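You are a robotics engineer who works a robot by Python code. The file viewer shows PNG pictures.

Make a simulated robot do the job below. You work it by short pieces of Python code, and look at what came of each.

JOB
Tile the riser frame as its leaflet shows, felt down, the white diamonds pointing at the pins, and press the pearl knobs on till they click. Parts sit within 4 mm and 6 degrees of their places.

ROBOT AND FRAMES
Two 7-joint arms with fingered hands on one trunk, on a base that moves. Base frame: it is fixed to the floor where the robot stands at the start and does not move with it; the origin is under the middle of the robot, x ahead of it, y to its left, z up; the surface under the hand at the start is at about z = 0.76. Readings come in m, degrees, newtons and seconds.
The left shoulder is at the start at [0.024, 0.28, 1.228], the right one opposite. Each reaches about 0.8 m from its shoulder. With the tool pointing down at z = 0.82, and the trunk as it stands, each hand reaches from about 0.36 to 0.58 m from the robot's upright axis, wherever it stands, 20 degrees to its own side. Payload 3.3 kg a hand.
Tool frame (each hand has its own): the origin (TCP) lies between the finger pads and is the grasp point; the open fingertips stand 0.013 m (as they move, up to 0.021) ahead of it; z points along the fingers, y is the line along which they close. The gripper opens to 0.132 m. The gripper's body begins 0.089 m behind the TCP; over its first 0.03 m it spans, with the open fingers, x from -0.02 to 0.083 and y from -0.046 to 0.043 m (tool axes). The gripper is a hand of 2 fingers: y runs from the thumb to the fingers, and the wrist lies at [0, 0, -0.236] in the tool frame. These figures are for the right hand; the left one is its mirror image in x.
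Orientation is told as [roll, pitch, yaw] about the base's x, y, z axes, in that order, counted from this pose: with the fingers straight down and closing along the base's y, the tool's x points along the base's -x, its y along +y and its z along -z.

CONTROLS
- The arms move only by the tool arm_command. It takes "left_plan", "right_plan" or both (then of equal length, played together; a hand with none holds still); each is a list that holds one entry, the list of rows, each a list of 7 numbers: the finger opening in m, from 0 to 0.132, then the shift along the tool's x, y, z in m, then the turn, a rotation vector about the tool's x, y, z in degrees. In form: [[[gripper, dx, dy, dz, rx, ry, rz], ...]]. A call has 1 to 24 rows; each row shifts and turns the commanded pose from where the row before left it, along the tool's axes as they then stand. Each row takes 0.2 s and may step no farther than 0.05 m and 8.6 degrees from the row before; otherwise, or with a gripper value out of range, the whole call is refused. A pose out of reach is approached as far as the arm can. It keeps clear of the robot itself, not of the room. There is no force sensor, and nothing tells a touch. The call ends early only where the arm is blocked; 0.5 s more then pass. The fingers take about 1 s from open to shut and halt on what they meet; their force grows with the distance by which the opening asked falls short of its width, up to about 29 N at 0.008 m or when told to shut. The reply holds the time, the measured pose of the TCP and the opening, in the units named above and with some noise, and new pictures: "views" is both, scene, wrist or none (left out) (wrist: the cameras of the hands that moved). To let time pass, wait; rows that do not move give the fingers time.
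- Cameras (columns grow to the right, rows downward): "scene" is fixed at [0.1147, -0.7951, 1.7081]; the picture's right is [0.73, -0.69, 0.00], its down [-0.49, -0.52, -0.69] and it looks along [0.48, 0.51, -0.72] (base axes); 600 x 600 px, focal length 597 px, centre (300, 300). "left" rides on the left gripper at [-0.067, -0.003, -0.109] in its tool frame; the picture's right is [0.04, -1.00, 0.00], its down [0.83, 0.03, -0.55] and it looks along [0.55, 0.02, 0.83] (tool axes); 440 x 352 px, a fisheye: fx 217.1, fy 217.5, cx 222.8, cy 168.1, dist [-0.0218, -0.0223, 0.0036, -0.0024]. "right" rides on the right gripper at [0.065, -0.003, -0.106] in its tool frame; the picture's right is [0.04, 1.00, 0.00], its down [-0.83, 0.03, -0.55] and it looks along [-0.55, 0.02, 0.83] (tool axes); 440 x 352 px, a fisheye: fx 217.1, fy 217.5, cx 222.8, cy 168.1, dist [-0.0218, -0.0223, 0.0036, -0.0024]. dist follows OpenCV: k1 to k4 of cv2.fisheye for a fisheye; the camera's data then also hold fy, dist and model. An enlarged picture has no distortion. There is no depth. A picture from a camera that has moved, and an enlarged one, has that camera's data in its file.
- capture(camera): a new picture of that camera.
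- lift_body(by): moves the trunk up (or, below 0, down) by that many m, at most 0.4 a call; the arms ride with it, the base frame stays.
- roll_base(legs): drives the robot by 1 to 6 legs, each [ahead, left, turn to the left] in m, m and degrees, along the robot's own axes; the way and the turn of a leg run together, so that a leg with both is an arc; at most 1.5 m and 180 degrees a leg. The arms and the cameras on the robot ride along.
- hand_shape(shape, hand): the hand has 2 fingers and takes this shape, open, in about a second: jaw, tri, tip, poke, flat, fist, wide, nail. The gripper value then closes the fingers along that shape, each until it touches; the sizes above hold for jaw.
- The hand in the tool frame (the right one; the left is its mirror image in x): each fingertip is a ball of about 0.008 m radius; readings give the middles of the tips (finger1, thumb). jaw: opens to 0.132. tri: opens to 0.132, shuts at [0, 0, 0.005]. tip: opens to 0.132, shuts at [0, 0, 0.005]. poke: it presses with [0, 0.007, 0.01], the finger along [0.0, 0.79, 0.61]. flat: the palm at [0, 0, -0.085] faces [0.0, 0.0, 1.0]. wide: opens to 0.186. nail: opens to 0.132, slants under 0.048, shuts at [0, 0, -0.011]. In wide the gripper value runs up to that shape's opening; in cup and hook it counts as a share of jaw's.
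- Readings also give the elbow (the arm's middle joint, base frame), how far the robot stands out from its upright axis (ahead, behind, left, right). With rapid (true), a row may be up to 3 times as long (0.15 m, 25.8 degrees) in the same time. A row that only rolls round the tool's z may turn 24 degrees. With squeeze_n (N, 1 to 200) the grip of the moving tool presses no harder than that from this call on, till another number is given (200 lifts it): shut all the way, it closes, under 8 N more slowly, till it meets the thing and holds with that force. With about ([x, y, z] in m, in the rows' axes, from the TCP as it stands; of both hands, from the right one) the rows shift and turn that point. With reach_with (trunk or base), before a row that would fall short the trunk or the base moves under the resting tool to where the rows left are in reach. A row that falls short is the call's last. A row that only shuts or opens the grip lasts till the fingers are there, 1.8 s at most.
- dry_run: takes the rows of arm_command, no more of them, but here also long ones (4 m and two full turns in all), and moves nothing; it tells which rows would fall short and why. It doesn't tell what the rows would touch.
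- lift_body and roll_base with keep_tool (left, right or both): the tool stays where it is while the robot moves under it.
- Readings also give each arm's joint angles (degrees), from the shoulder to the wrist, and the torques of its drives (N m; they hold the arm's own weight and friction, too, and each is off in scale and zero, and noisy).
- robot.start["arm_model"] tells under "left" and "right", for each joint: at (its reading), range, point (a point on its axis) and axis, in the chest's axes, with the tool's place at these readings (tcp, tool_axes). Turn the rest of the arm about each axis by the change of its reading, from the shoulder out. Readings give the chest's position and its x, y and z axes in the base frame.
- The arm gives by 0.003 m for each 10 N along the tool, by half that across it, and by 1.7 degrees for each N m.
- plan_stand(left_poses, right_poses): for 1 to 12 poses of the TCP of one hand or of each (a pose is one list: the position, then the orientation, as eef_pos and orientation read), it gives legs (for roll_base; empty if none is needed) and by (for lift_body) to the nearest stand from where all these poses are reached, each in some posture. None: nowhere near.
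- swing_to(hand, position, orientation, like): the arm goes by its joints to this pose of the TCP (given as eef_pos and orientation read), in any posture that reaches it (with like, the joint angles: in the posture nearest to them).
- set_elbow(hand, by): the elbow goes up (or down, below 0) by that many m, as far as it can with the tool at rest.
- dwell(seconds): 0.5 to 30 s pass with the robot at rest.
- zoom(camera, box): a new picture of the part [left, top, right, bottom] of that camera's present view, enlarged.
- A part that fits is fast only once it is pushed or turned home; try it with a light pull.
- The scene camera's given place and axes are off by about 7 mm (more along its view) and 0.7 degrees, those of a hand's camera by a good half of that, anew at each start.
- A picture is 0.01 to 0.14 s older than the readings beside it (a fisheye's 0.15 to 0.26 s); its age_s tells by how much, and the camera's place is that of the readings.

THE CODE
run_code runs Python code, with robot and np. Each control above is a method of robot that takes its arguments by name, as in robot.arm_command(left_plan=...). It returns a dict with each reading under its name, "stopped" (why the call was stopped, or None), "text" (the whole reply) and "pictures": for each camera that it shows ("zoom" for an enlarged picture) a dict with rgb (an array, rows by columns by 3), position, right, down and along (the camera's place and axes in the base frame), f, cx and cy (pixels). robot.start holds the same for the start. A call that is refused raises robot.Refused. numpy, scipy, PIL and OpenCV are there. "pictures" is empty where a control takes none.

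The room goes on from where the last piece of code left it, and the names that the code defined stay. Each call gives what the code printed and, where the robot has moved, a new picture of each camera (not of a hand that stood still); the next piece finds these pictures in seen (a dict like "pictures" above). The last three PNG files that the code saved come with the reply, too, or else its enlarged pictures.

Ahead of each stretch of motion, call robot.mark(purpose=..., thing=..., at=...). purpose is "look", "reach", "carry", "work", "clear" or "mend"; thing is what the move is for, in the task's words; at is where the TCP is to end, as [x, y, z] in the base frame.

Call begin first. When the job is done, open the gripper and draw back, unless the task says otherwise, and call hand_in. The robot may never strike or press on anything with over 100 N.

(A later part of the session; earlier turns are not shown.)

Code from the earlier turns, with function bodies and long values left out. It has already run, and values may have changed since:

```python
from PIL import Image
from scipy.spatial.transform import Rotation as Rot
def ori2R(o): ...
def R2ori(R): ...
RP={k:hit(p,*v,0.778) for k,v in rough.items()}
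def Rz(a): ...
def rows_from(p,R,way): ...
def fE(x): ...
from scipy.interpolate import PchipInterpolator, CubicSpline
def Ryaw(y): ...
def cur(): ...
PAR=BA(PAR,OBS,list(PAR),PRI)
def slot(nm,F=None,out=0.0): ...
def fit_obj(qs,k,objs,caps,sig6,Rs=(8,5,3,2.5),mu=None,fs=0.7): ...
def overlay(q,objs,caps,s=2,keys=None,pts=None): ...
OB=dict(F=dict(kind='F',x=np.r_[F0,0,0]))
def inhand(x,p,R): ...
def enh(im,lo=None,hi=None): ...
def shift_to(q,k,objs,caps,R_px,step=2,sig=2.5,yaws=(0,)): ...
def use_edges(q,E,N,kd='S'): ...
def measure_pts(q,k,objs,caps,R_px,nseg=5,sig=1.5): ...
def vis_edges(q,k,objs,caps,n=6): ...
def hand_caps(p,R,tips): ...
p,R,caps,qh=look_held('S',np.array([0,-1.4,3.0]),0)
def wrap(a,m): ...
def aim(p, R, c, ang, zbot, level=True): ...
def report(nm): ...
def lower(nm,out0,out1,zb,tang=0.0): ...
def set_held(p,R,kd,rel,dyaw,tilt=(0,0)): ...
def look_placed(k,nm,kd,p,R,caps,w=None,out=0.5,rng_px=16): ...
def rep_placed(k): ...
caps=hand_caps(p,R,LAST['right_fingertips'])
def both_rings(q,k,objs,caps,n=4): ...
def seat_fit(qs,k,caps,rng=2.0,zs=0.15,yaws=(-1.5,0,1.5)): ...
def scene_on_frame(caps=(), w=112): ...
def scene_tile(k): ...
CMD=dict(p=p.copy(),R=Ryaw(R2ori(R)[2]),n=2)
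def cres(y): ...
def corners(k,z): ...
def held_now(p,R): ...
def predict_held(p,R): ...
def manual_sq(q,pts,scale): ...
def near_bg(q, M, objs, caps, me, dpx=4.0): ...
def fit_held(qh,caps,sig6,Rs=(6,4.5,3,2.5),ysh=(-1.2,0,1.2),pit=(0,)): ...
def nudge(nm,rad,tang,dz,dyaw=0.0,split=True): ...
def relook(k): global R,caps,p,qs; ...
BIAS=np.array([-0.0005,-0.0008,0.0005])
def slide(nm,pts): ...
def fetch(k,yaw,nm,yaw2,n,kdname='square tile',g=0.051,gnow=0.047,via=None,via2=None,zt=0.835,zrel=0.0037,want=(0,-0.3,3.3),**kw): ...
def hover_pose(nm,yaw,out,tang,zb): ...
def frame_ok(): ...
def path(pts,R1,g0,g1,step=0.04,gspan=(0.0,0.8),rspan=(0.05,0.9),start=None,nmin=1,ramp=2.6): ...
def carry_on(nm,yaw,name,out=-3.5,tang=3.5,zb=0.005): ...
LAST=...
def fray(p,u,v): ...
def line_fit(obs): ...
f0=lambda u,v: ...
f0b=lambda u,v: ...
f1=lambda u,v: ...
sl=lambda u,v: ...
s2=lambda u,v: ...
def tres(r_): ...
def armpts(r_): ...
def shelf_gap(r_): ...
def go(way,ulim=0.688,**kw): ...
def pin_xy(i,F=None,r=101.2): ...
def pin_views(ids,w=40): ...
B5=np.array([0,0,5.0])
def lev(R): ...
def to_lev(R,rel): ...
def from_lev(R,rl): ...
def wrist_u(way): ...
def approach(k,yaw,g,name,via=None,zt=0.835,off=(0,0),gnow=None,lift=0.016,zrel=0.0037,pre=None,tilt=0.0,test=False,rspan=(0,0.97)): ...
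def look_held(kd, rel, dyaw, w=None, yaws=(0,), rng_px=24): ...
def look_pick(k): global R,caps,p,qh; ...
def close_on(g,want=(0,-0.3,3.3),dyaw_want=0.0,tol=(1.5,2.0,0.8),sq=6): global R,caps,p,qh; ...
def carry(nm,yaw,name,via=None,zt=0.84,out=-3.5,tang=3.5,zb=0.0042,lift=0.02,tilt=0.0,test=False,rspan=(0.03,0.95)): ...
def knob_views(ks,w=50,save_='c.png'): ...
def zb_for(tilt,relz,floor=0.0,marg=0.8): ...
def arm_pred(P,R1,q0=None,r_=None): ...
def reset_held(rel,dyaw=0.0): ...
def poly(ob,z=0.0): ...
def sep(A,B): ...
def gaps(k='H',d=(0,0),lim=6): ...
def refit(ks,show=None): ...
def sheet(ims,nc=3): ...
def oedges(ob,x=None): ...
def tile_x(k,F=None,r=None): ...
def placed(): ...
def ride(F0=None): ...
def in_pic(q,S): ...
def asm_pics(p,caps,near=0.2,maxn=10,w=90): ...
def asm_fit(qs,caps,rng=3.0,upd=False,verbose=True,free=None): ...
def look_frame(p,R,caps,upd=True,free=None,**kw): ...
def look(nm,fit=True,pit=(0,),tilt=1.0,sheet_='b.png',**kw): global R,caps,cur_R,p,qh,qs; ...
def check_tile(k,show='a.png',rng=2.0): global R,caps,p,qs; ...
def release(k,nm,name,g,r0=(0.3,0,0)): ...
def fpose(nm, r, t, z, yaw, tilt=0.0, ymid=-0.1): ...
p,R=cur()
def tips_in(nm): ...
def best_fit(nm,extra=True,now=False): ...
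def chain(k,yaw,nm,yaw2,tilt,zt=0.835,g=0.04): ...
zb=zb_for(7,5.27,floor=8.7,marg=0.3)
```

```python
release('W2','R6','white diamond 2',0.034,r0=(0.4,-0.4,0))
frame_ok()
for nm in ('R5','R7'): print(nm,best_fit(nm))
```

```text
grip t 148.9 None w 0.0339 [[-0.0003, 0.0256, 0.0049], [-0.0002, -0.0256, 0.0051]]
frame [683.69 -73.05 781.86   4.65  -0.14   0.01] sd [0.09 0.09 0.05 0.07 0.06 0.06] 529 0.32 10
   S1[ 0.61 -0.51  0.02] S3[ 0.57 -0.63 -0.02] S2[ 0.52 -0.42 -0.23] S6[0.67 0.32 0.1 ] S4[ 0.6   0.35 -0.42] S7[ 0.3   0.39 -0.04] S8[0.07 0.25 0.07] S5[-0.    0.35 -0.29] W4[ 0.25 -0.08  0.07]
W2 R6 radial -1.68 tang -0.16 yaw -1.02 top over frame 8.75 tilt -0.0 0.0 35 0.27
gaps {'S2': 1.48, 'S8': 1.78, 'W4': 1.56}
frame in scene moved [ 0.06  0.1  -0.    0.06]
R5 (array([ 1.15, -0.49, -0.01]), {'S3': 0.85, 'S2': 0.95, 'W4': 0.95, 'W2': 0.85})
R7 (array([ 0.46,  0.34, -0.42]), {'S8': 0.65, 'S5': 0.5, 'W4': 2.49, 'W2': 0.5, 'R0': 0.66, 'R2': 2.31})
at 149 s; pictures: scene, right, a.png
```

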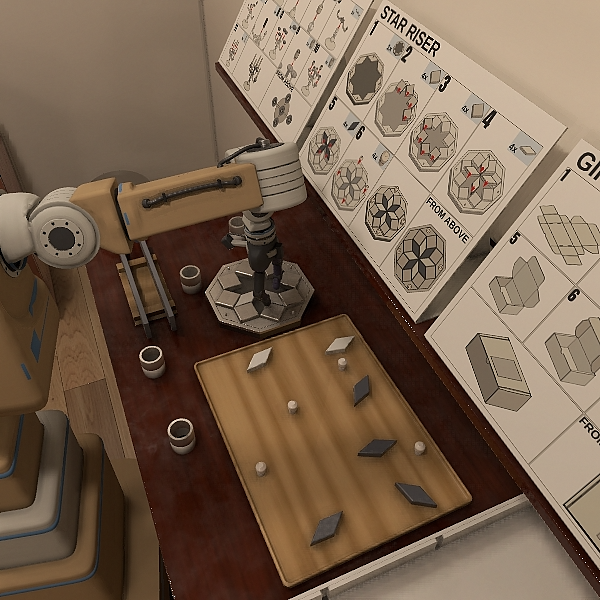

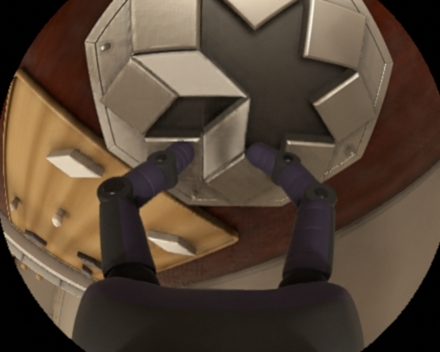

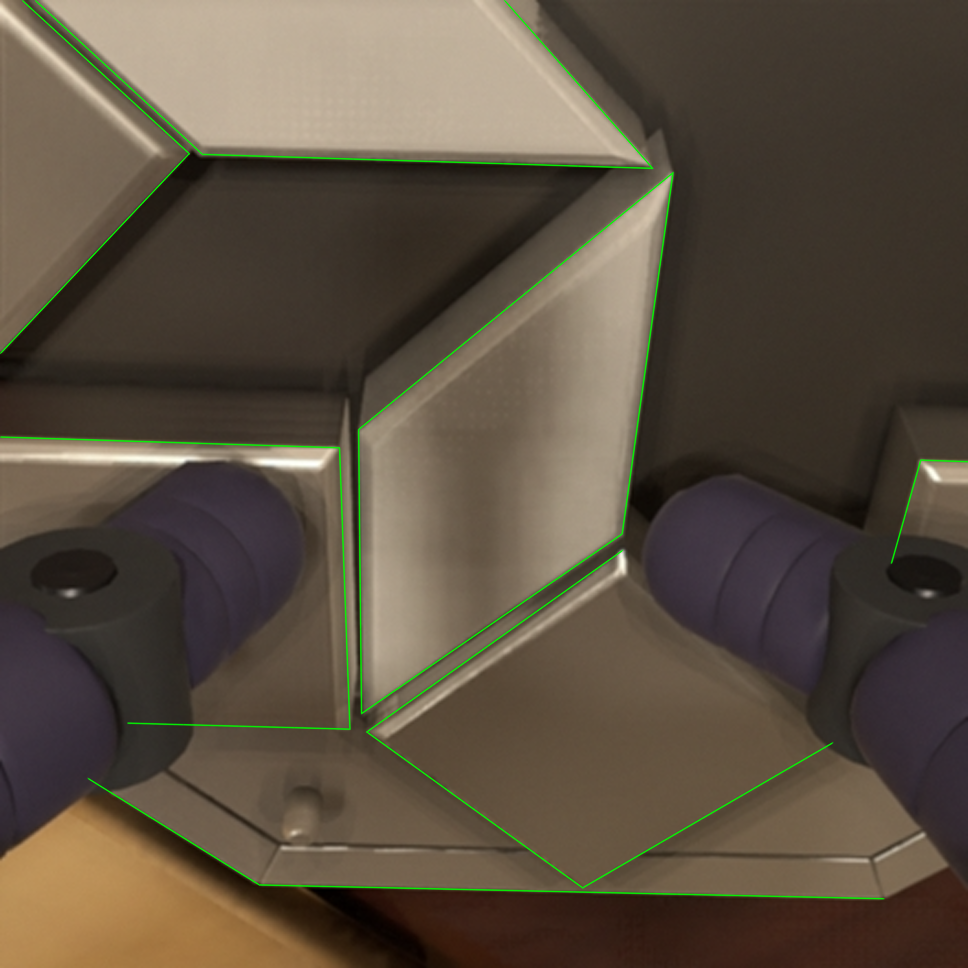

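```python
def fpose2(nm,r,t,z,R1,ymid=-0.1):
    F=OB['F']['x'];_,ang=slot(nm,F);X=F[:3]+Rz(ang)@[r,t,z];return (X-R1@[0,ymid,5.0])/1000,R1
def cradle_way(nm,R1,t0,r0=15.0,g0=0.034):
    p,R=cur();z0=(p+R@[0,0,0.005])[2]*1000-OB['F']['x'][2]
    P1,_=fpose2(nm,r0,t0,z0+2.5,R1)
    return [(g0,p+[0,0,0.003],R)]+path([P1],R1,g0,0.020,start=(p+[0,0,0.003],R),nmin=3)+[(0.020,*fpose2(nm,r0,t0,z,R1)) for z in (15,9.5,6.5,6.5,6.5)]
_,ang=slot('R6',OB['F']['x'])
for ori in ([0,-7,ang-360],[-3,-5,ang-360],[3,-5,ang-360],[4,-3,ang-360],[-4,-3,ang-360]):
    R1=ori2R(ori);way=cradle_way('R6',R1,0.2);way.append((0.02,*fpose2('R6',25,0,6.5,R1)))
    print(ori,wrist_u(way).round(3)[[4,-1]],arm_pred(*way[-1][1:]),arm_pred(*way[4][1:])[:2],robot.dry_run(right_plan=[rows_from(*cur(),way)])['text'].split('\n')[0])
```

```text
[0, -7, np.float64(-85.34642760182857)] [0.663 0.667] (array([ 33.8,  82.2, -44.7,  91.8, -84. , -10.7, 149.6]), array([47., -1., 22., 38.]), np.float64(0.02)) (array([ 60.1,  83.2, -71.1,  93.8, -84. ,  -7.7, 152.8]), array([41.,  9., 29., 38.])) every row is in reach
[-3, -5, np.float64(-85.34642760182857)] [0.678 0.682] (array([ 33.9,  82. , -44.1,  87.5, -84. ,  -6.7, 145.2]), array([ 36., -15.,  12.,  38.]), np.float64(0.02)) (array([ 58. ,  83.1, -68.3,  89.5, -84. ,  -3.9, 148.4]), array([29., -6., 19., 38.])) every row is in reach
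[3, -5, np.float64(-85.34642760182857)] [0.655 0.659] (array([  3.3,  81.6, -11.9,  96.5, -83.6, -14.7, 149.8]), array([53.,  5., 26., 40.]), np.float64(0.0)) (array([ 20.9,  84.2, -29.4,  98.4, -84. , -11.9, 153.3]), array([48., 14., 32., 39.])) every row is in reach
[4, -3, np.float64(-85.34642760182857)] [0.655 0.659] (array([-12.4,  88.4,  -5.2, 100.2, -72.1,  -9.8, 152. ]), array([53., 11., 31., 41.]), np.float64(0.0)) (array([ -1.9,  85.5,  -7.8, 100.6, -80.4, -11.5, 152.9]), array([48., 15., 34., 40.])) every row is in reach
[-4, -3, np.float64(-85.34642760182857)] [0.685 0.689] (array([ 24.8,  81.9, -33.6,  86. , -84. ,  -5.4, 142.5]), array([ 31., -23.,   7.,  38.]), np.float64(0.01)) (array([ 46.7,  83.6, -55.8,  88.1, -84. ,  -2.6, 145.7]), array([ 23., -13.,  14.,  38.])) every row is in reach
at 149 s; pictures: scene
```

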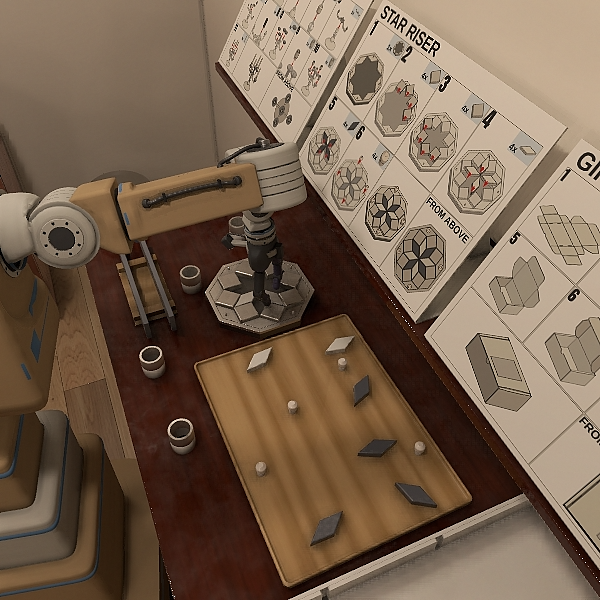

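```python
def cradle_way(nm,R1,t0,t1,r0=20.0,r1=27.5,g0=0.034,g=0.023,zc=7.0):
    p,R=cur();z0=(p+R@[0,0,0.005])[2]*1000-OB['F']['x'][2]
    P1,_=fpose2(nm,r0,t0,max(z0+2.0,21.0),R1)
    way=[(g0,p+[0,0,0.0025],R)]+path([P1],R1,g0,g,start=(p+[0,0,0.0025],R),nmin=3)+[(g,*fpose2(nm,r0,t0,z,R1)) for z in (16,10.5,zc)]
    return way+[(g,*fpose2(nm,r,t1,zc,R1)) for r in (r0+2.5,(r0+2.5+r1)/2,r1,r1,r1)]
R1=ori2R([3.5,-2.5,ang-360]);way=cradle_way('R6',R1,0.0,-0.2)
robot.mark(purpose='work',thing='white diamond 2: push it home in its slot',at=[float(v) for v in way[-1][1]])
if go(way):
    check_tile('W2',rng=3.5);print(tips_in('R6'))
    for nm in ('R5','R7'): print(nm,best_fit(nm))
```

```text
t 151.8 stop None meas-cmd mm [ 0.6 -1.4 -0.5] deg [-0.07  0.13  0.12] w 0.0216 tips [[0.0001, 0.0189, 0.005], [-0.0004, -0.0199, 0.0049]] q [-14.0, 96.2, -12.7, 101.8, -61.8, -4.0, 154.4]
   torque left over [ 0.6  0.4 -0.1 -0.  -0.1  0. ] shelf gap mm [48. 14. 34. 45.]
frame [683.41 -75.2  780.52   4.73  -0.11   0.09] sd [0.1  0.09 0.06 0.07 0.06 0.06] 464 0.3 10
   S1[ 0.6  -0.78 -0.05] S3[ 0.39 -0.08 -0.04] S2[ 0.5  -0.42 -0.39] S6[0.77 0.16 0.07] S4[ 0.63  0.45 -0.34] S7[ 0.28  0.38 -0.08] S8[0.31 0.43 0.13] S5[-0.06  0.32 -0.33] W4[ 0.35 -0.19  0.14]
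W2 R6 radial -0.56 tang 0.40 yaw -1.19 top over frame 8.67 tilt -0.0 0.0 28 0.62
gaps {'S2': 1.51, 'S8': 1.09, 'W4': 2.76}
(array([[ 27.12,  19.88,   7.66],
       [ 27.91, -18.86,   5.56]]), array([27.36,  1.01,  6.58]))
R5 (array([ 0.38, -0.09, -0.33]), {'S3': 1.15, 'S2': 1.04, 'W4': 1.04, 'W2': 1.15, 'R0': 2.05, 'R2': 2.2})
R7 (array([ 0.59,  0.4 , -0.51]), {'S8': 0.59, 'S5': 0.44, 'W2': 0.44, 'R0': 0.6, 'R2': 2.47})
at 152 s; pictures: scene, right, a.png
```

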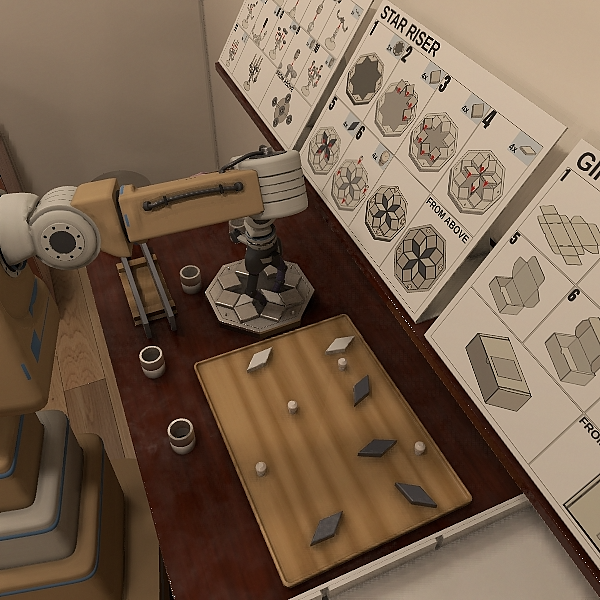

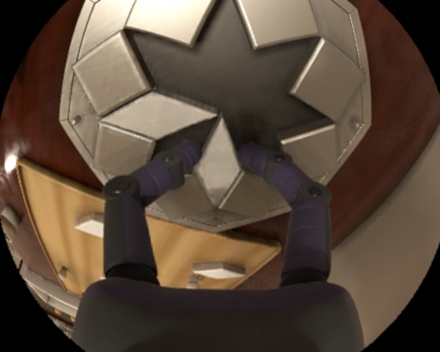

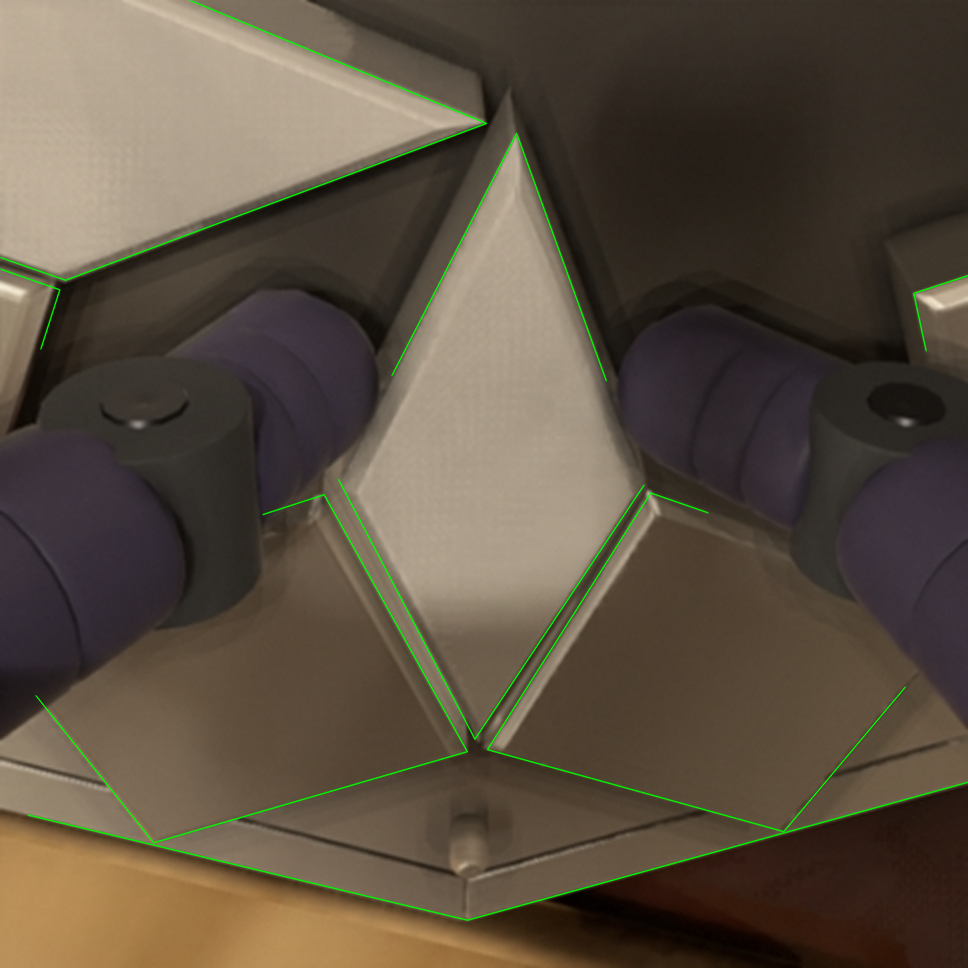

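```python
_,ang=slot('R6',OB['F']['x'])
way=[(0.023,p+Rz(ang)@np.array([a,b,0])/1000,R) for a,b in ((1.0,-1.1),(2.8,-1.2),(2.8,-1.2),(2.8,-1.2))]
if go(way):
    check_tile('W2',rng=3);print(tips_in('R6'))
    for nm in ('R5','R7'): print(nm,best_fit(nm))
```

```text
t 152.7 stop None meas-cmd mm [0.5 0.2 0.2] deg [-0.16  0.2   0.05] w 0.0217 tips [[-0.0003, 0.0203, 0.0057], [-0.0004, -0.0199, 0.0049]] q [-12.5, 97.7, -16.2, 102.7, -59.7, -3.3, 155.2]
   torque left over [ 0.2  0.7  0.1 -0.2 -0.1 -0. ] shelf gap mm [49. 15. 36. 47.]
frame [684.12 -73.66 780.66   4.7   -0.17   0.13] sd [0.1  0.09 0.05 0.07 0.06 0.06] 436 0.27 10
   S1[ 0.56 -0.85 -0.01] S3[ 0.27 -0.08 -0.04] S2[ 0.43 -0.24 -0.28] S6[0.77 0.08 0.07] S4[ 0.7   0.35 -0.31] S7[ 0.38  0.44 -0.09] S8[0.21 0.36 0.05] S5[-0.1   0.34 -0.36] W4[ 0.28 -0.23  0.15]
W2 R6 radial 1.05 tang -0.90 yaw -0.11 top over frame 8.81 tilt -0.0 -0.0 22 0.17
gaps {'S2': 0.01, 'S8': 1.69, 'W4': 2.53}
(array([[ 30.53,  19.45,   7.49],
       [ 30.88, -20.73,   6.04]]), array([30.35, -0.86,  7.04]))
R5 (array([ 0.55, -0.31, -0.03]), {'S3': 0.93, 'S2': 0.99, 'W4': 0.98, 'W2': 0.93, 'R0': 2.4, 'R2': 2.27})
R7 (array([-0.65, -0.16,  0.1 ]), {'S8': 0.9, 'S5': 1.25, 'W4': 1.27, 'W2': 1.53, 'R0': 0.93, 'R2': 1.88})
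at 153 s; pictures: scene, a.png
```

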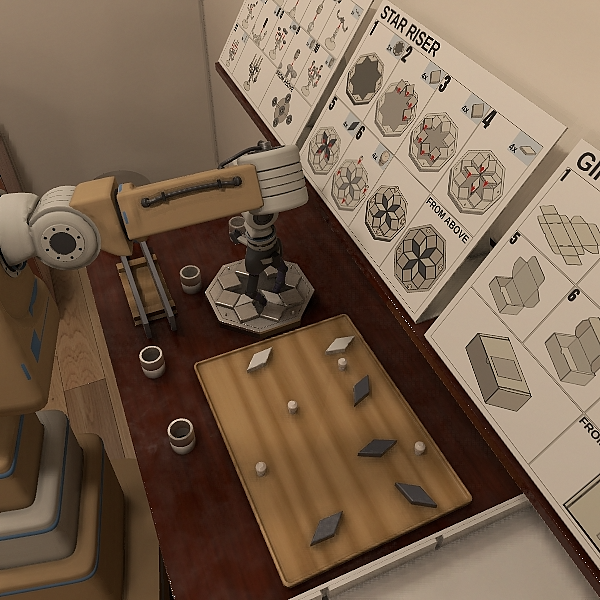

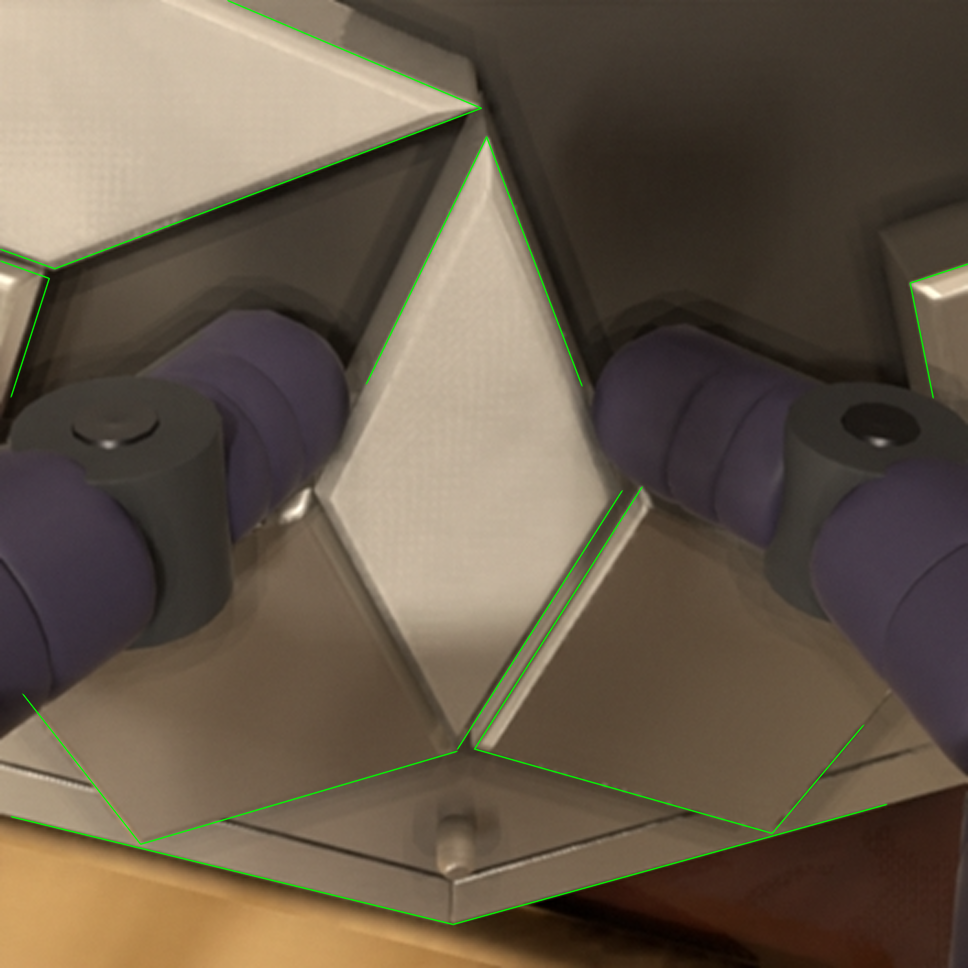

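```python
def split_R(R):
    z=R[:,2];ax=np.cross([0,0,-1.],z);s=np.linalg.norm(ax);tv=ax/s*np.arcsin(min(s,1)) if s>1e-9 else np.zeros(3)
    return tv,R2ori(Rot.from_rotvec(tv).as_matrix().T@R)[2]
def path2(pts,R1,g0,g1,step=0.04,gspan=(0.0,0.8),start=None,nmin=1,ramp=2.6,lead=1.0,dpsi=None):
    p0,Ra=start or cur();P=np.vstack([p0]+[np.array(x,float) for x in pts])
    s=np.r_[0,np.cumsum(np.linalg.norm(np.diff(P,axis=0),axis=1)+1e-6)]
    f=PchipInterpolator(s,P);ss=np.linspace(0,s[-1],400);X=f(ss);arc=np.r_[0,np.cumsum(np.linalg.norm(np.diff(X,axis=0),axis=1)+1e-12)];L=arc[-1]
    (t0,y0),(t1,y1)=split_R(Ra),split_R(R1);dy=wrap(y1-y0,360) if dpsi is None else dpsi
    for n in range(nmin,40):
        w=np.minimum(1,np.minimum(np.arange(n)+0.9,np.arange(n)[::-1]+0.9)/ramp);t=np.cumsum(w)/w.sum()
        w2=np.minimum(1,np.minimum(np.arange(n)+1,np.arange(n)[::-1]+0.6)/1.6);tr=np.cumsum(w2)/w2.sum();way=[]
        for ti,ri in zip(t,tr):
            x=f(np.interp(ti*L,arc,ss));g=g0+(g1-g0)*np.clip((ti-gspan[0])/(gspan[1]-gspan[0]),0,1);a=ri**lead
            way.append((g,x,Rot.from_rotvec(t0+(t1-t0)*a).as_matrix()@Ryaw(y0+dy*ri)))
        Rs=[Ra]+[w_[2] for w_ in way]
        if np.diff(np.r_[0,t]).max()*L<=step and max(Rot.from_matrix(a.T@b).magnitude() for a,b in zip(Rs,Rs[1:]))<=np.radians(8.5): break
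    return way
def approach(k,yaw,g,name,via=None,zt=0.835,off=(0,0),gnow=None,lift=0.016,zrel=0.0037,pre=None,tilt=0.0,test=False,lead=1.0,ulim=0.688):
    p,R=CMD['p'],CMD['R'];R1=ori2R([0,tilt,yaw]);L1=Ryaw(yaw)
    T=np.r_[RP[k][:2],RP[k][2]+zrel]-L1@[off[0]/1000,off[1]/1000-0.0008,0]+BIAS+(L1-R1)@B5/1000
    gnow=g if gnow is None else gnow
    s0=p+[0,0,lift]+(0 if pre is None else pre);d=T-p;d[2]=0;u=d/np.linalg.norm(d)
    mid=[np.r_[(s0+u*0.035)[:2],max(zt-0.008,s0[2]+0.008)]]+([np.r_[via,zt]] if via is not None else [np.r_[(p+d/2)[:2],zt]])+[np.r_[(T-u*0.03)[:2],max(zt-0.012,T[2]+0.03)]]
    way=[(gnow,p+(s0-p)*0.4,R),(gnow,s0,R)]+path2(mid+[T+[0,0,0.018]],R1,gnow,g,start=(s0,R),step=0.047,gspan=(0.05,0.5),lead=lead)
    way+=[(g,T+[0,0,0.009],R1),(g,T+[0,0,0.002],R1),(g,T,R1),(g,T,R1),(g,T,R1)]
    if test: print(len(way),wrist_u(way).round(3),robot.dry_run(right_plan=[rows_from(p,R,way[:24])])['text']);return way
    if len(way)>24: print('too long',len(way));return False
    robot.mark(purpose='reach',thing=name,at=[float(v) for v in T])
    return go(way,far=True,ulim=ulim)
def track(way,q0=None):
    q=q0 or LAST['right_joint angles'];out=[]
    for w in way:
        q,gp,e=arm_pred(w[1],w[2],q);out.append(gp)
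    out=np.array(out);print('least shelf gaps',out.min(0),'at rows',out.argmin(0),'end',q,out[-1]);return list(q)
ok=scene_tile('W3');print(ok,PAR['W3'])
kw=dict(gnow=0.023,off=(0,0.5),tilt=-27,zrel=0.0028,lift=0.022,pre=np.array([0,0.002,0]),lead=0.8,zt=0.832)
chain('W3',14.2,'R0',27.2,-27)
way=approach('W3',14.2,0.039,'white diamond 3',test=True,**kw);q_=track(way)
```

```text
scene W3 shift [-0.01  0.02  0.18] 52 0.22
True [ 710.3522 -292.1861  171.4445]
every row is in reach
21 [0.663 0.663 0.658 0.656 0.657 0.658 0.659 0.661 0.663 0.666 0.668 0.671 0.673 0.675 0.675 0.676 0.676 0.676 0.676 0.676 0.676] every row is in reach
right fingertips at the last pose, as now bent (base frame): [[0.706, -0.273, 0.776], [0.715, -0.312, 0.777]]
least shelf gaps [34. 16. 36. 47.] at rows [9 0 0 0] end [  22.   110.4 -111.7  101.2   22.    -8.2   35.7] [69. 22. 43. 77.]
at 153 s; pictures: scene, 1655_zoom.png
```

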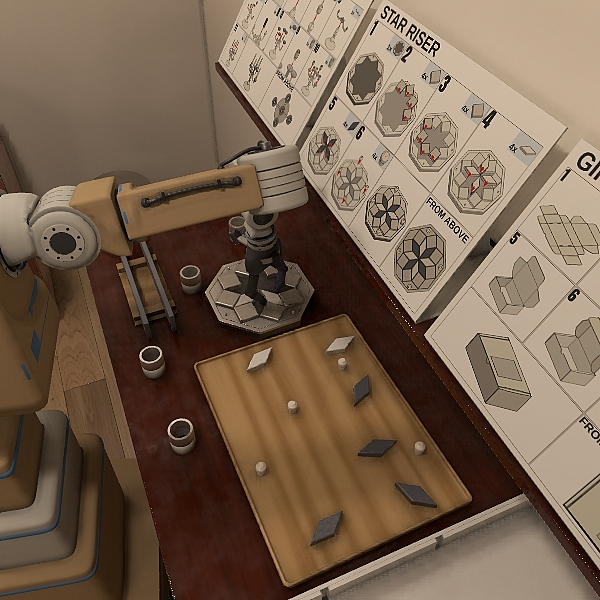

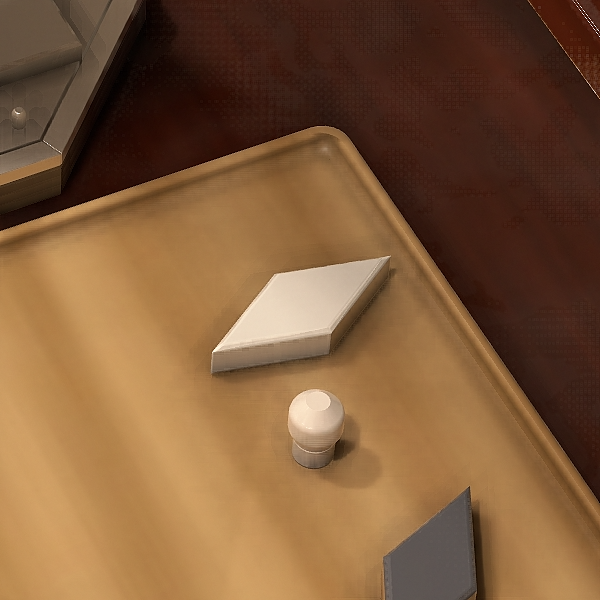

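```python
kw.update(off=(-0.5,0.5),zrel=0.0028)
if approach('W3',14.0,0.039,'white diamond 3',**kw):
    look_pick('W3')
    knob_views(['K1'])
```

```text
t 157.6 stop None meas-cmd mm [ 1.7  0.8 -1.1] deg [ 0.06  0.   -0.06] w 0.0372 tips [[-0.0001, 0.0283, 0.006], [0.0, -0.0275, 0.005]] q [8.6, 109.5, -104.7, 101.5, 28.0, -9.6, 39.2]
   torque left over [ 0.2 -0.1 -0.2 -0.2 -0.2 -0.1] shelf gap mm [70. 22. 42. 71.]
held [ 709.99 -293.27  777.45   -8.44    0.24   -0.13] sd [0.33 0.1  0.25 0.18 0.34 0.31] 52 0.17 in hand [ 1.25 -1.    3.77] -22.35
at 158 s; pictures: scene, right, a.png, c.png
```

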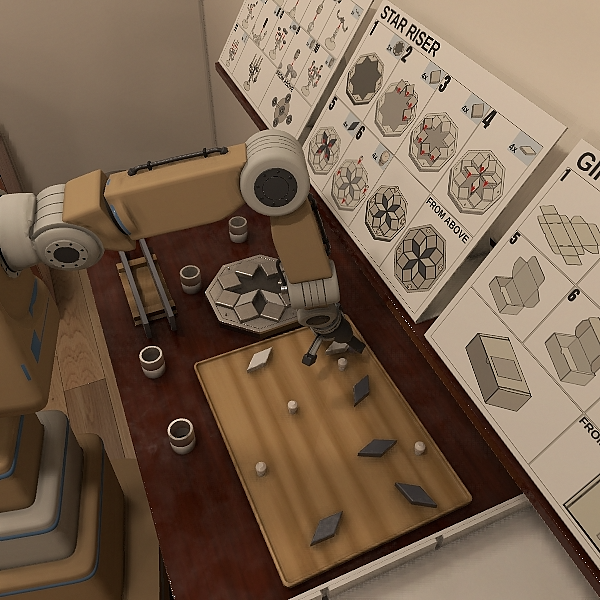

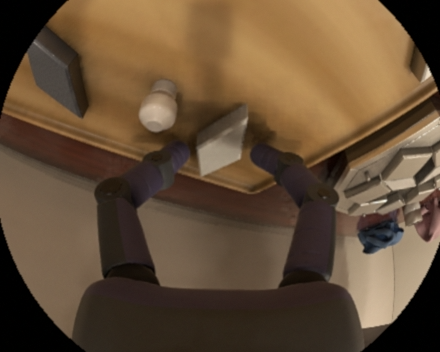

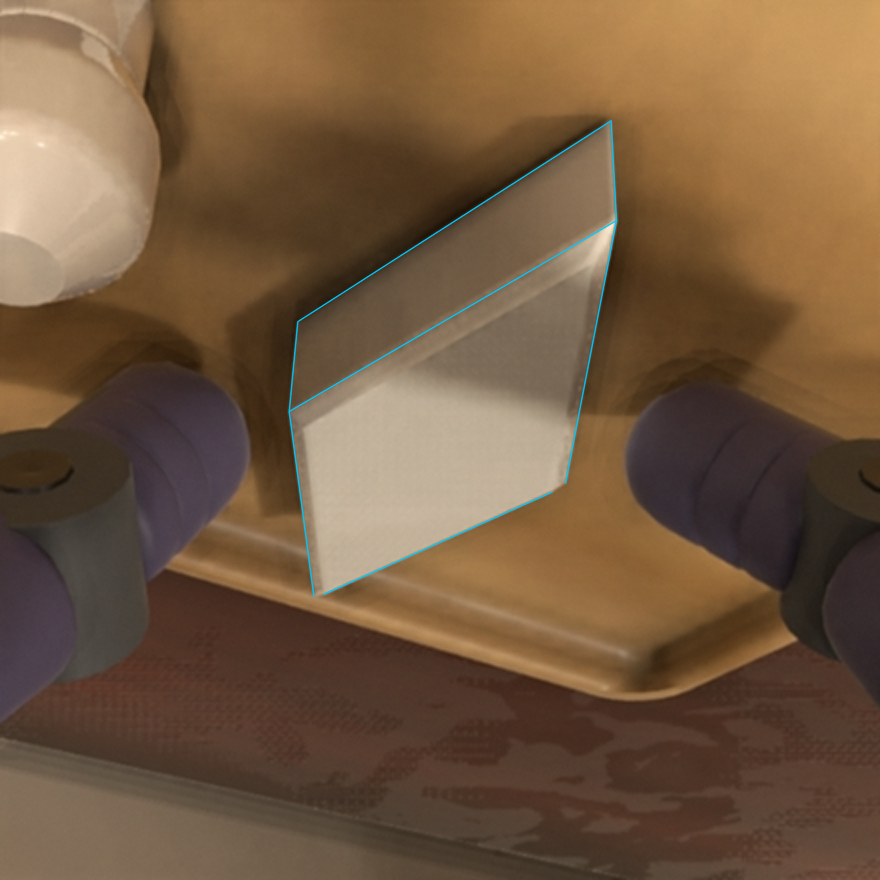

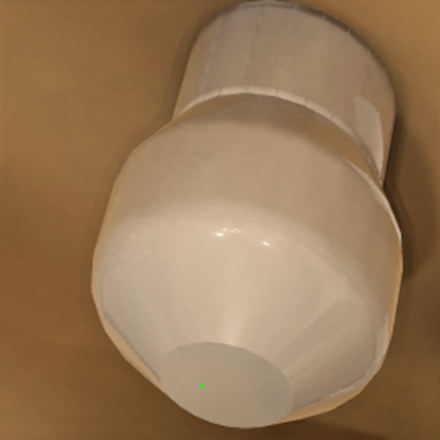

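```python
close_on(0.039,want=(0.65,-0.8,3.4),dyaw_want=-22.35,tol=(0.5,2.0,0.8))
print(frame_ok())
way=carry('R0',27.0,'white diamond 3 to the riser frame',out=0.5,tang=0.0,tilt=-27,zb=0.0145,zt=0.833,test=True);track(way)
```

```text
t 158.4 stop None meas-cmd mm [-0.1  0.2 -0.7] deg [-0.03 -0.08 -0.17] w 0.0372 tips [[-0.0001, 0.0283, 0.006], [0.0, -0.0275, 0.005]] q [8.6, 109.4, -104.9, 101.6, 28.2, -9.7, 39.1]
   torque left over [ 0.1 -0.4 -0.2 -0.3 -0.1 -0. ] shelf gap mm [71. 23. 42. 71.]
grip t 159.6 None w 0.0238 [[-0.0003, 0.0203, 0.0052], [0.0004, -0.021, 0.005]]
held [ 708.27 -293.22  778.63   -8.26    0.17   -0.35] sd [0.4  0.14 0.32 0.19 0.35 0.34] 40 0.1 in hand [ 1.11 -0.5   2.22] -22.1
frame in scene moved [ 0.11  0.11 -0.    0.06]
True
14 [0.675 0.675 0.674 0.67  0.662 0.654 0.646 0.638 0.633 0.63  0.63  0.63  0.63  0.63 ] every row is in reach
right fingertips at the last pose, as now bent (base frame): [[0.715, -0.051, 0.806], [0.734, -0.088, 0.806]]
least shelf gaps [42. 19. 42. 61.] at rows [ 3  1  0 11] end [ -1.6 107.5 -47.4 115.4 -17.8 -21.9  42.8] [82. 41. 57. 61.]
at 160 s; pictures: scene, right, b.png
```

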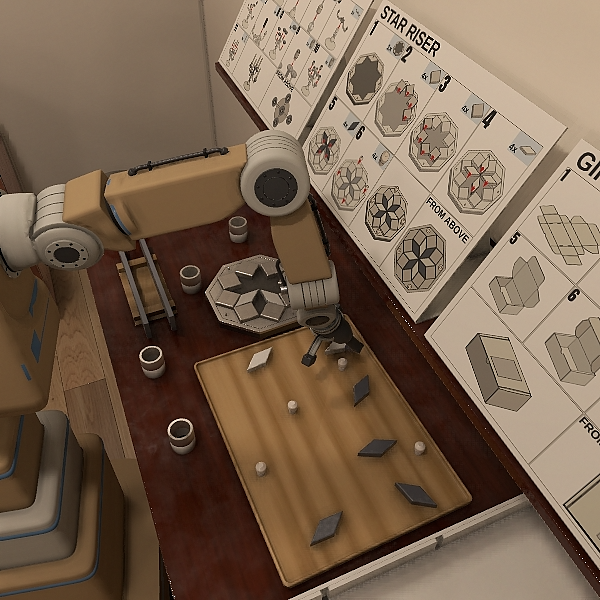

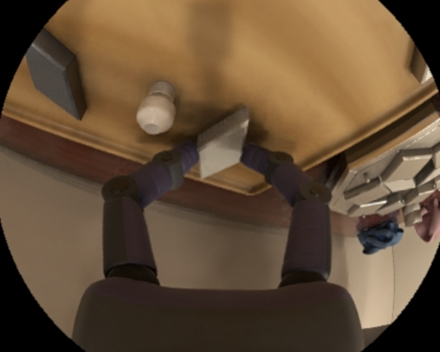

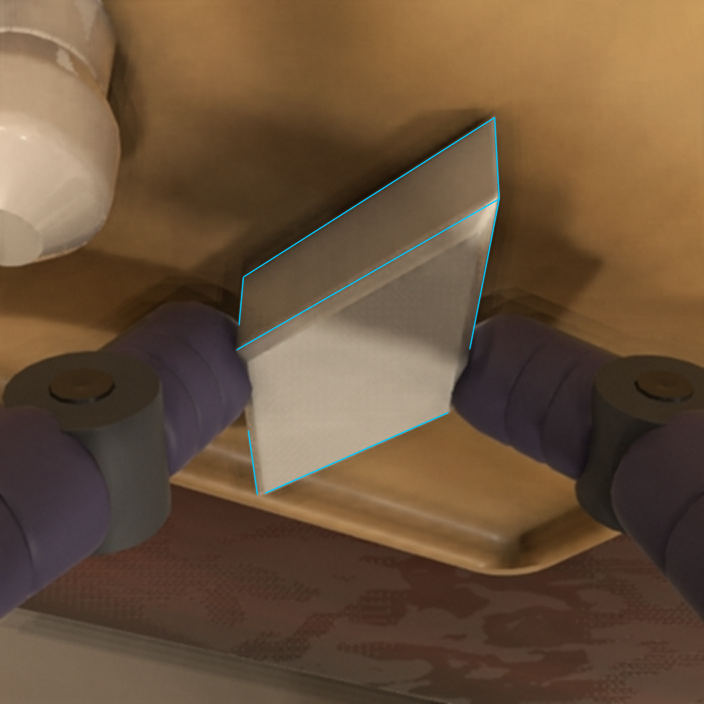

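```python
if carry('R0',26.8,'white diamond 3 to the riser frame',out=0.0,tang=0.0,tilt=-27,zb=0.0150,zt=0.833):
    look('R0',pit=(-2,0,2))
```

```text
t 162.6 stop None meas-cmd mm [0.5 0.5 1.5] deg [ 0.28 -0.04  0.16] w 0.0236 tips [[-0.0003, 0.0203, 0.0052], [0.0004, -0.021, 0.005]] q [-1.4, 108.4, -48.9, 116.6, -16.0, -22.5, 42.9]
   torque left over [ 0.2 -0.1  0.1 -0.3  0.1  0. ] shelf gap mm [83. 44. 59. 63.]
frame [685.47 -74.5  782.14   4.65   0.14  -0.15] sd [0.11 0.1  0.06 0.09 0.05 0.07] 526 0.3 10
   S1[ 0.61 -0.37 -0.04] S3[ 0.62 -0.5   0.01] S2[ 0.64 -0.32 -0.2 ] S6[0.53 0.38 0.1 ] S4[ 0.73 -0.08 -0.24] S8[ 0.04  0.22 -0.11] S5[-0.18  0.16 -0.31] W4[0.54 0.23 0.44] W2[ 1.26 -1.11 -0.18]
held [723.22 -69.48 809.94   5.09   0.78  -0.19] 41 51.3 0.14 in hand [ 1.4  -0.39  2.29] -21.75
R0 radial -0.70 tang 2.12 yaw 0.45 bottom over frame top 15.00
gaps {'S7': -0.64, 'S5': 2.73, 'W4': 2.46, 'W2': 4.46}
at 163 s; pictures: scene, right, a.png, b.png
```

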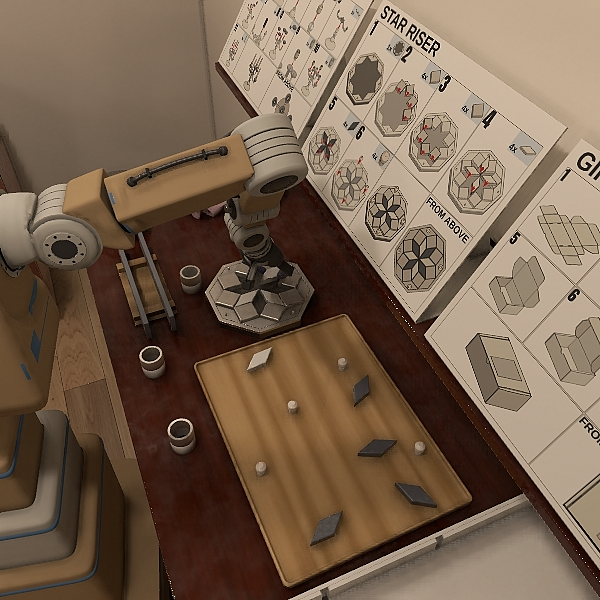

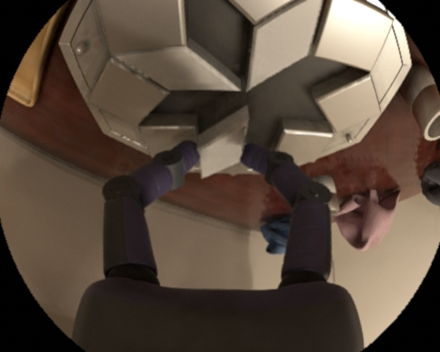

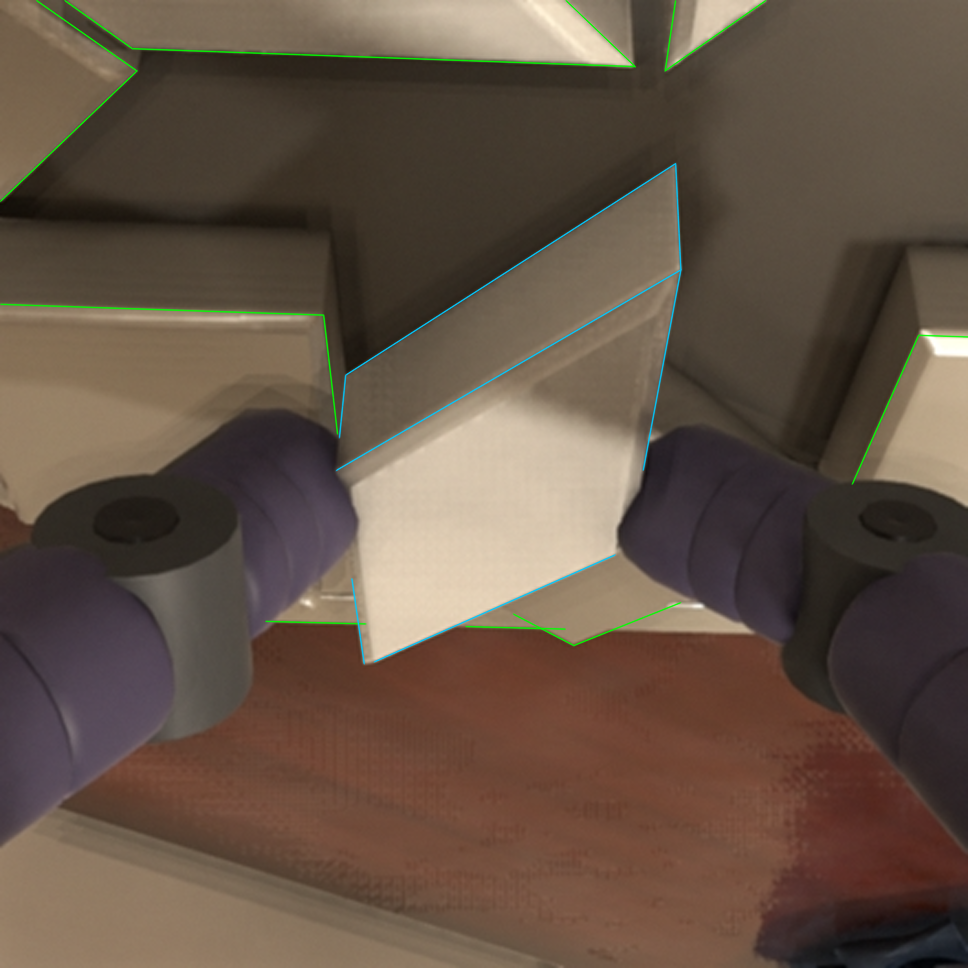

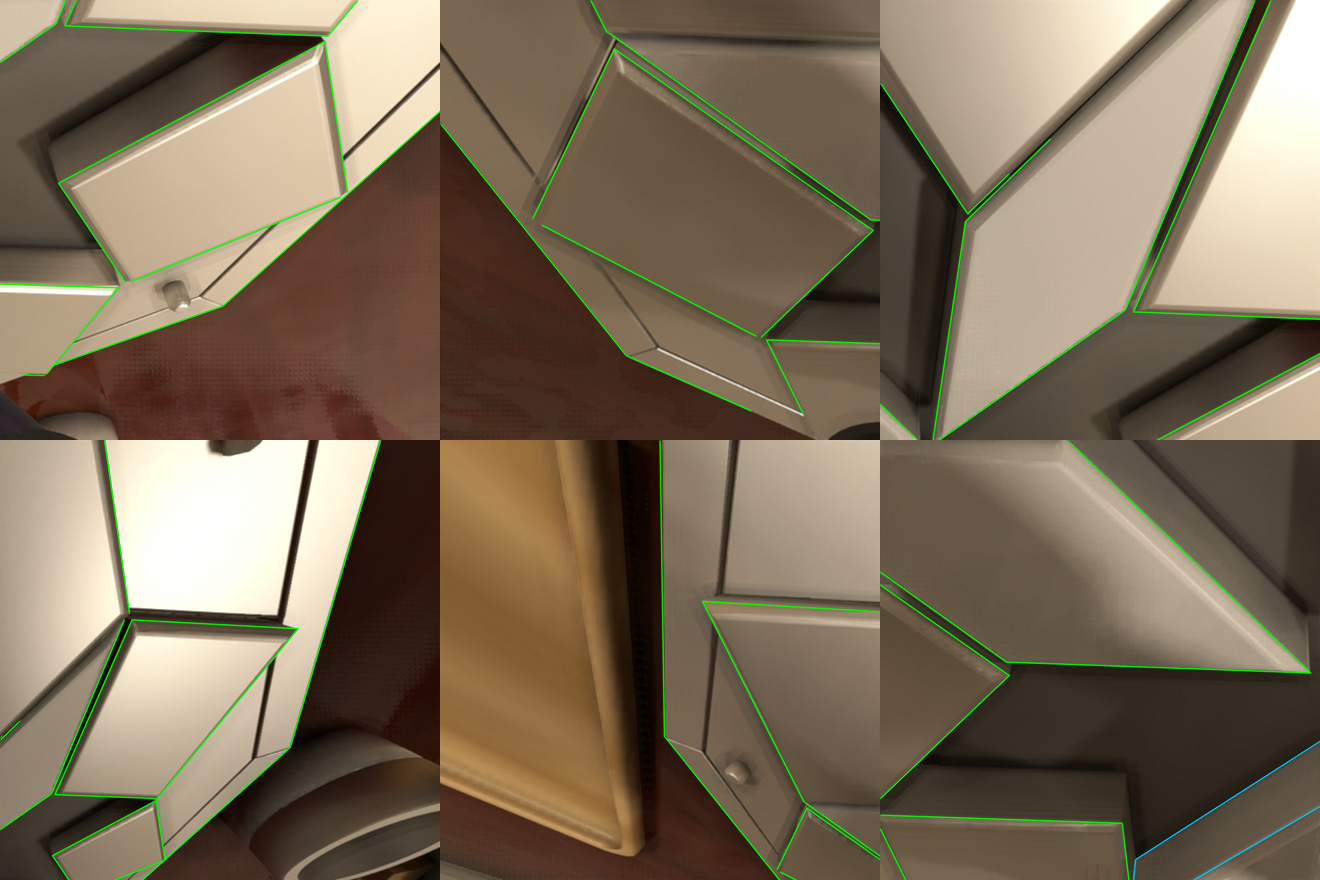

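```python
robot.mark(purpose='carry',thing='white diamond 3 into its slot',at=[float(p[0]+0.001),float(p[1]-0.002),float(p[2]-0.005)])
go(slide('R0',[(-0.1,0.6,14.0),(0.1,0.3,12.0),(0.1,0.3,9.6)]))
look('R0',pit=(-2,0,2),sheet_=None)
```

```text
t 163.7 stop None meas-cmd mm [-0.5 -0.3  0.4] deg [ 0.19  0.05 -0.  ] w 0.0236 tips [[-0.0003, 0.0203, 0.0052], [0.0004, -0.021, 0.005]] q [-1.6, 107.6, -49.2, 115.8, -15.7, -22.8, 42.8]
   torque left over [ 0.   0.8 -0.   0.2 -0.1 -0. ] shelf gap mm [84. 42. 57. 62.]
frame [684.24 -74.33 781.57   4.5    0.08  -0.16] sd [0.11 0.11 0.06 0.09 0.05 0.05] 519 0.27 10
   S1[ 0.55 -0.32  0.03] S3[ 0.57 -0.42 -0.  ] S2[ 0.86 -0.58 -0.24] S6[0.66 0.26 0.15] S4[ 0.7   0.   -0.21] S7[ 0.24  0.37 -0.03] S8[-0.03  0.31 -0.04] S5[-0.2   0.13 -0.35] W4[0.49 0.26 0.5 ] W2[ 1.31 -1.09 -0.23]
held [723.14 -71.44 803.72   5.57   1.43   0.83] 44 51.0 0.18 in hand [1.39 0.06 2.58] -20.69
R0 radial 0.06 tang 0.15 yaw 1.07 bottom over frame top 9.36
gaps {'S7': 0.46, 'S5': 0.53, 'W4': 1.69, 'W2': 2.7}
at 164 s; pictures: scene, right, a.png
```

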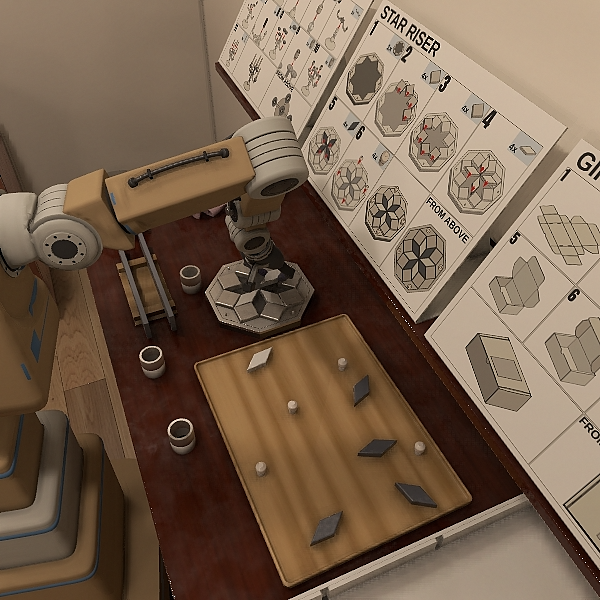

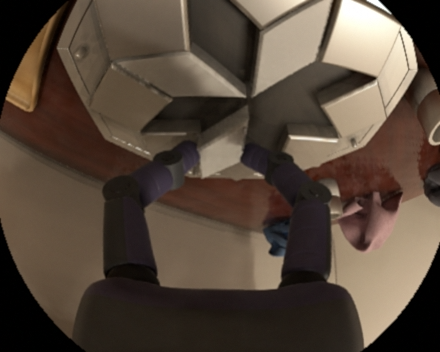

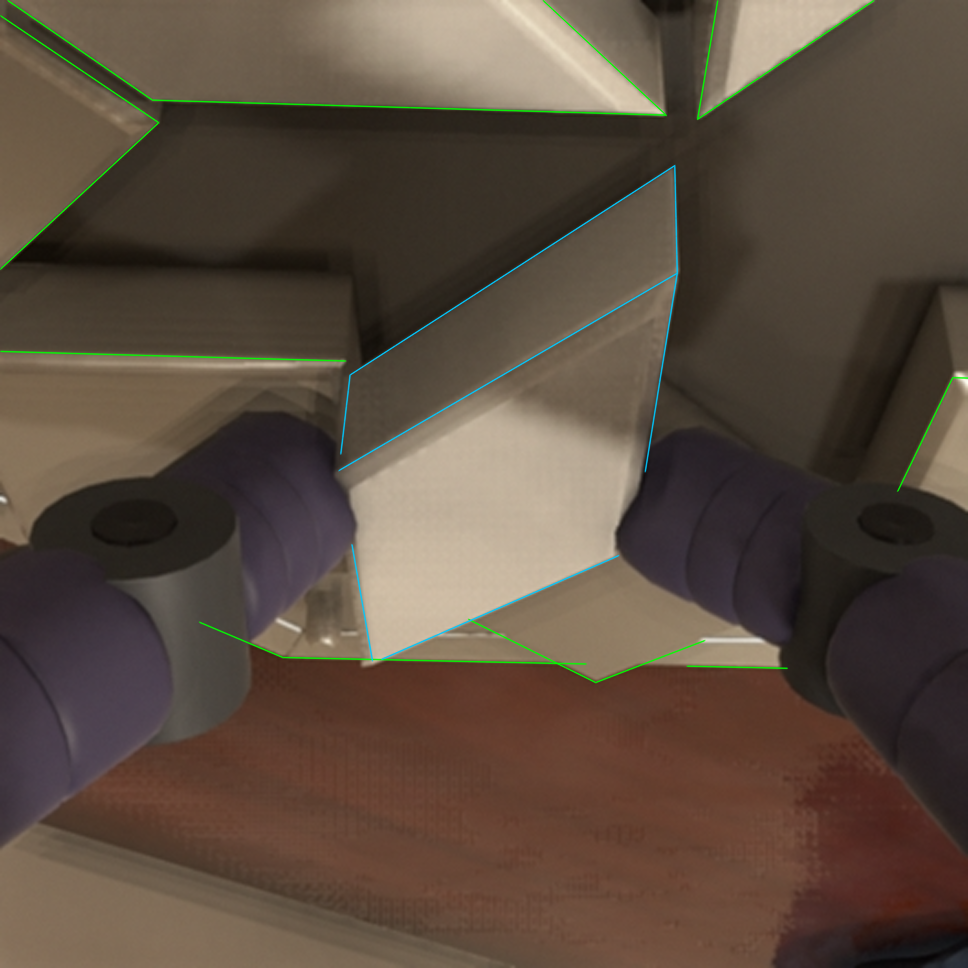

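```python
def refit_held(nm,rel,dyaw,tl=(0,0),sig=(0.3,0.3,0.3,0.4,0.5,0.5)):
    global p,R
    p,R=cur();h=OB['H'];h['x']=np.r_[p*1000+R@from_lev(R,rel),R2ori(R)[2]+dyaw,tl];report(nm)
    fit_obj([qh],'H',OB,caps,sig,Rs=(2.5,2));held_now(p,R);h['rel']=to_lev(R,h['T'][0])
    print('held',h['x'].round(2),h['n'],round(h['med'],2),'in hand',h['rel'].round(2),round(h['x'][3]-R2ori(R)[2],2));report(nm);print('gaps',gaps())
    Image.fromarray(overlay(qh,OB,caps,2.2)).save('a.png')
refit_held('R0',[1.4,-0.39,2.29],-21.75,(0.78,-0.1))
```

```text
R0 radial 0.42 tang -0.41 yaw 0.01 bottom over frame top 9.65
held [723.38 -71.81 803.96   4.52   0.9   -0.09] 39 0.12 in hand [ 1.34 -0.38  2.34] -21.74
R0 radial 0.48 tang -0.35 yaw 0.03 bottom over frame top 9.60
gaps {'S7': 1.4, 'S5': 0.01, 'W4': 1.65, 'W2': 3.15}
at 164 s; pictures: a.png
```

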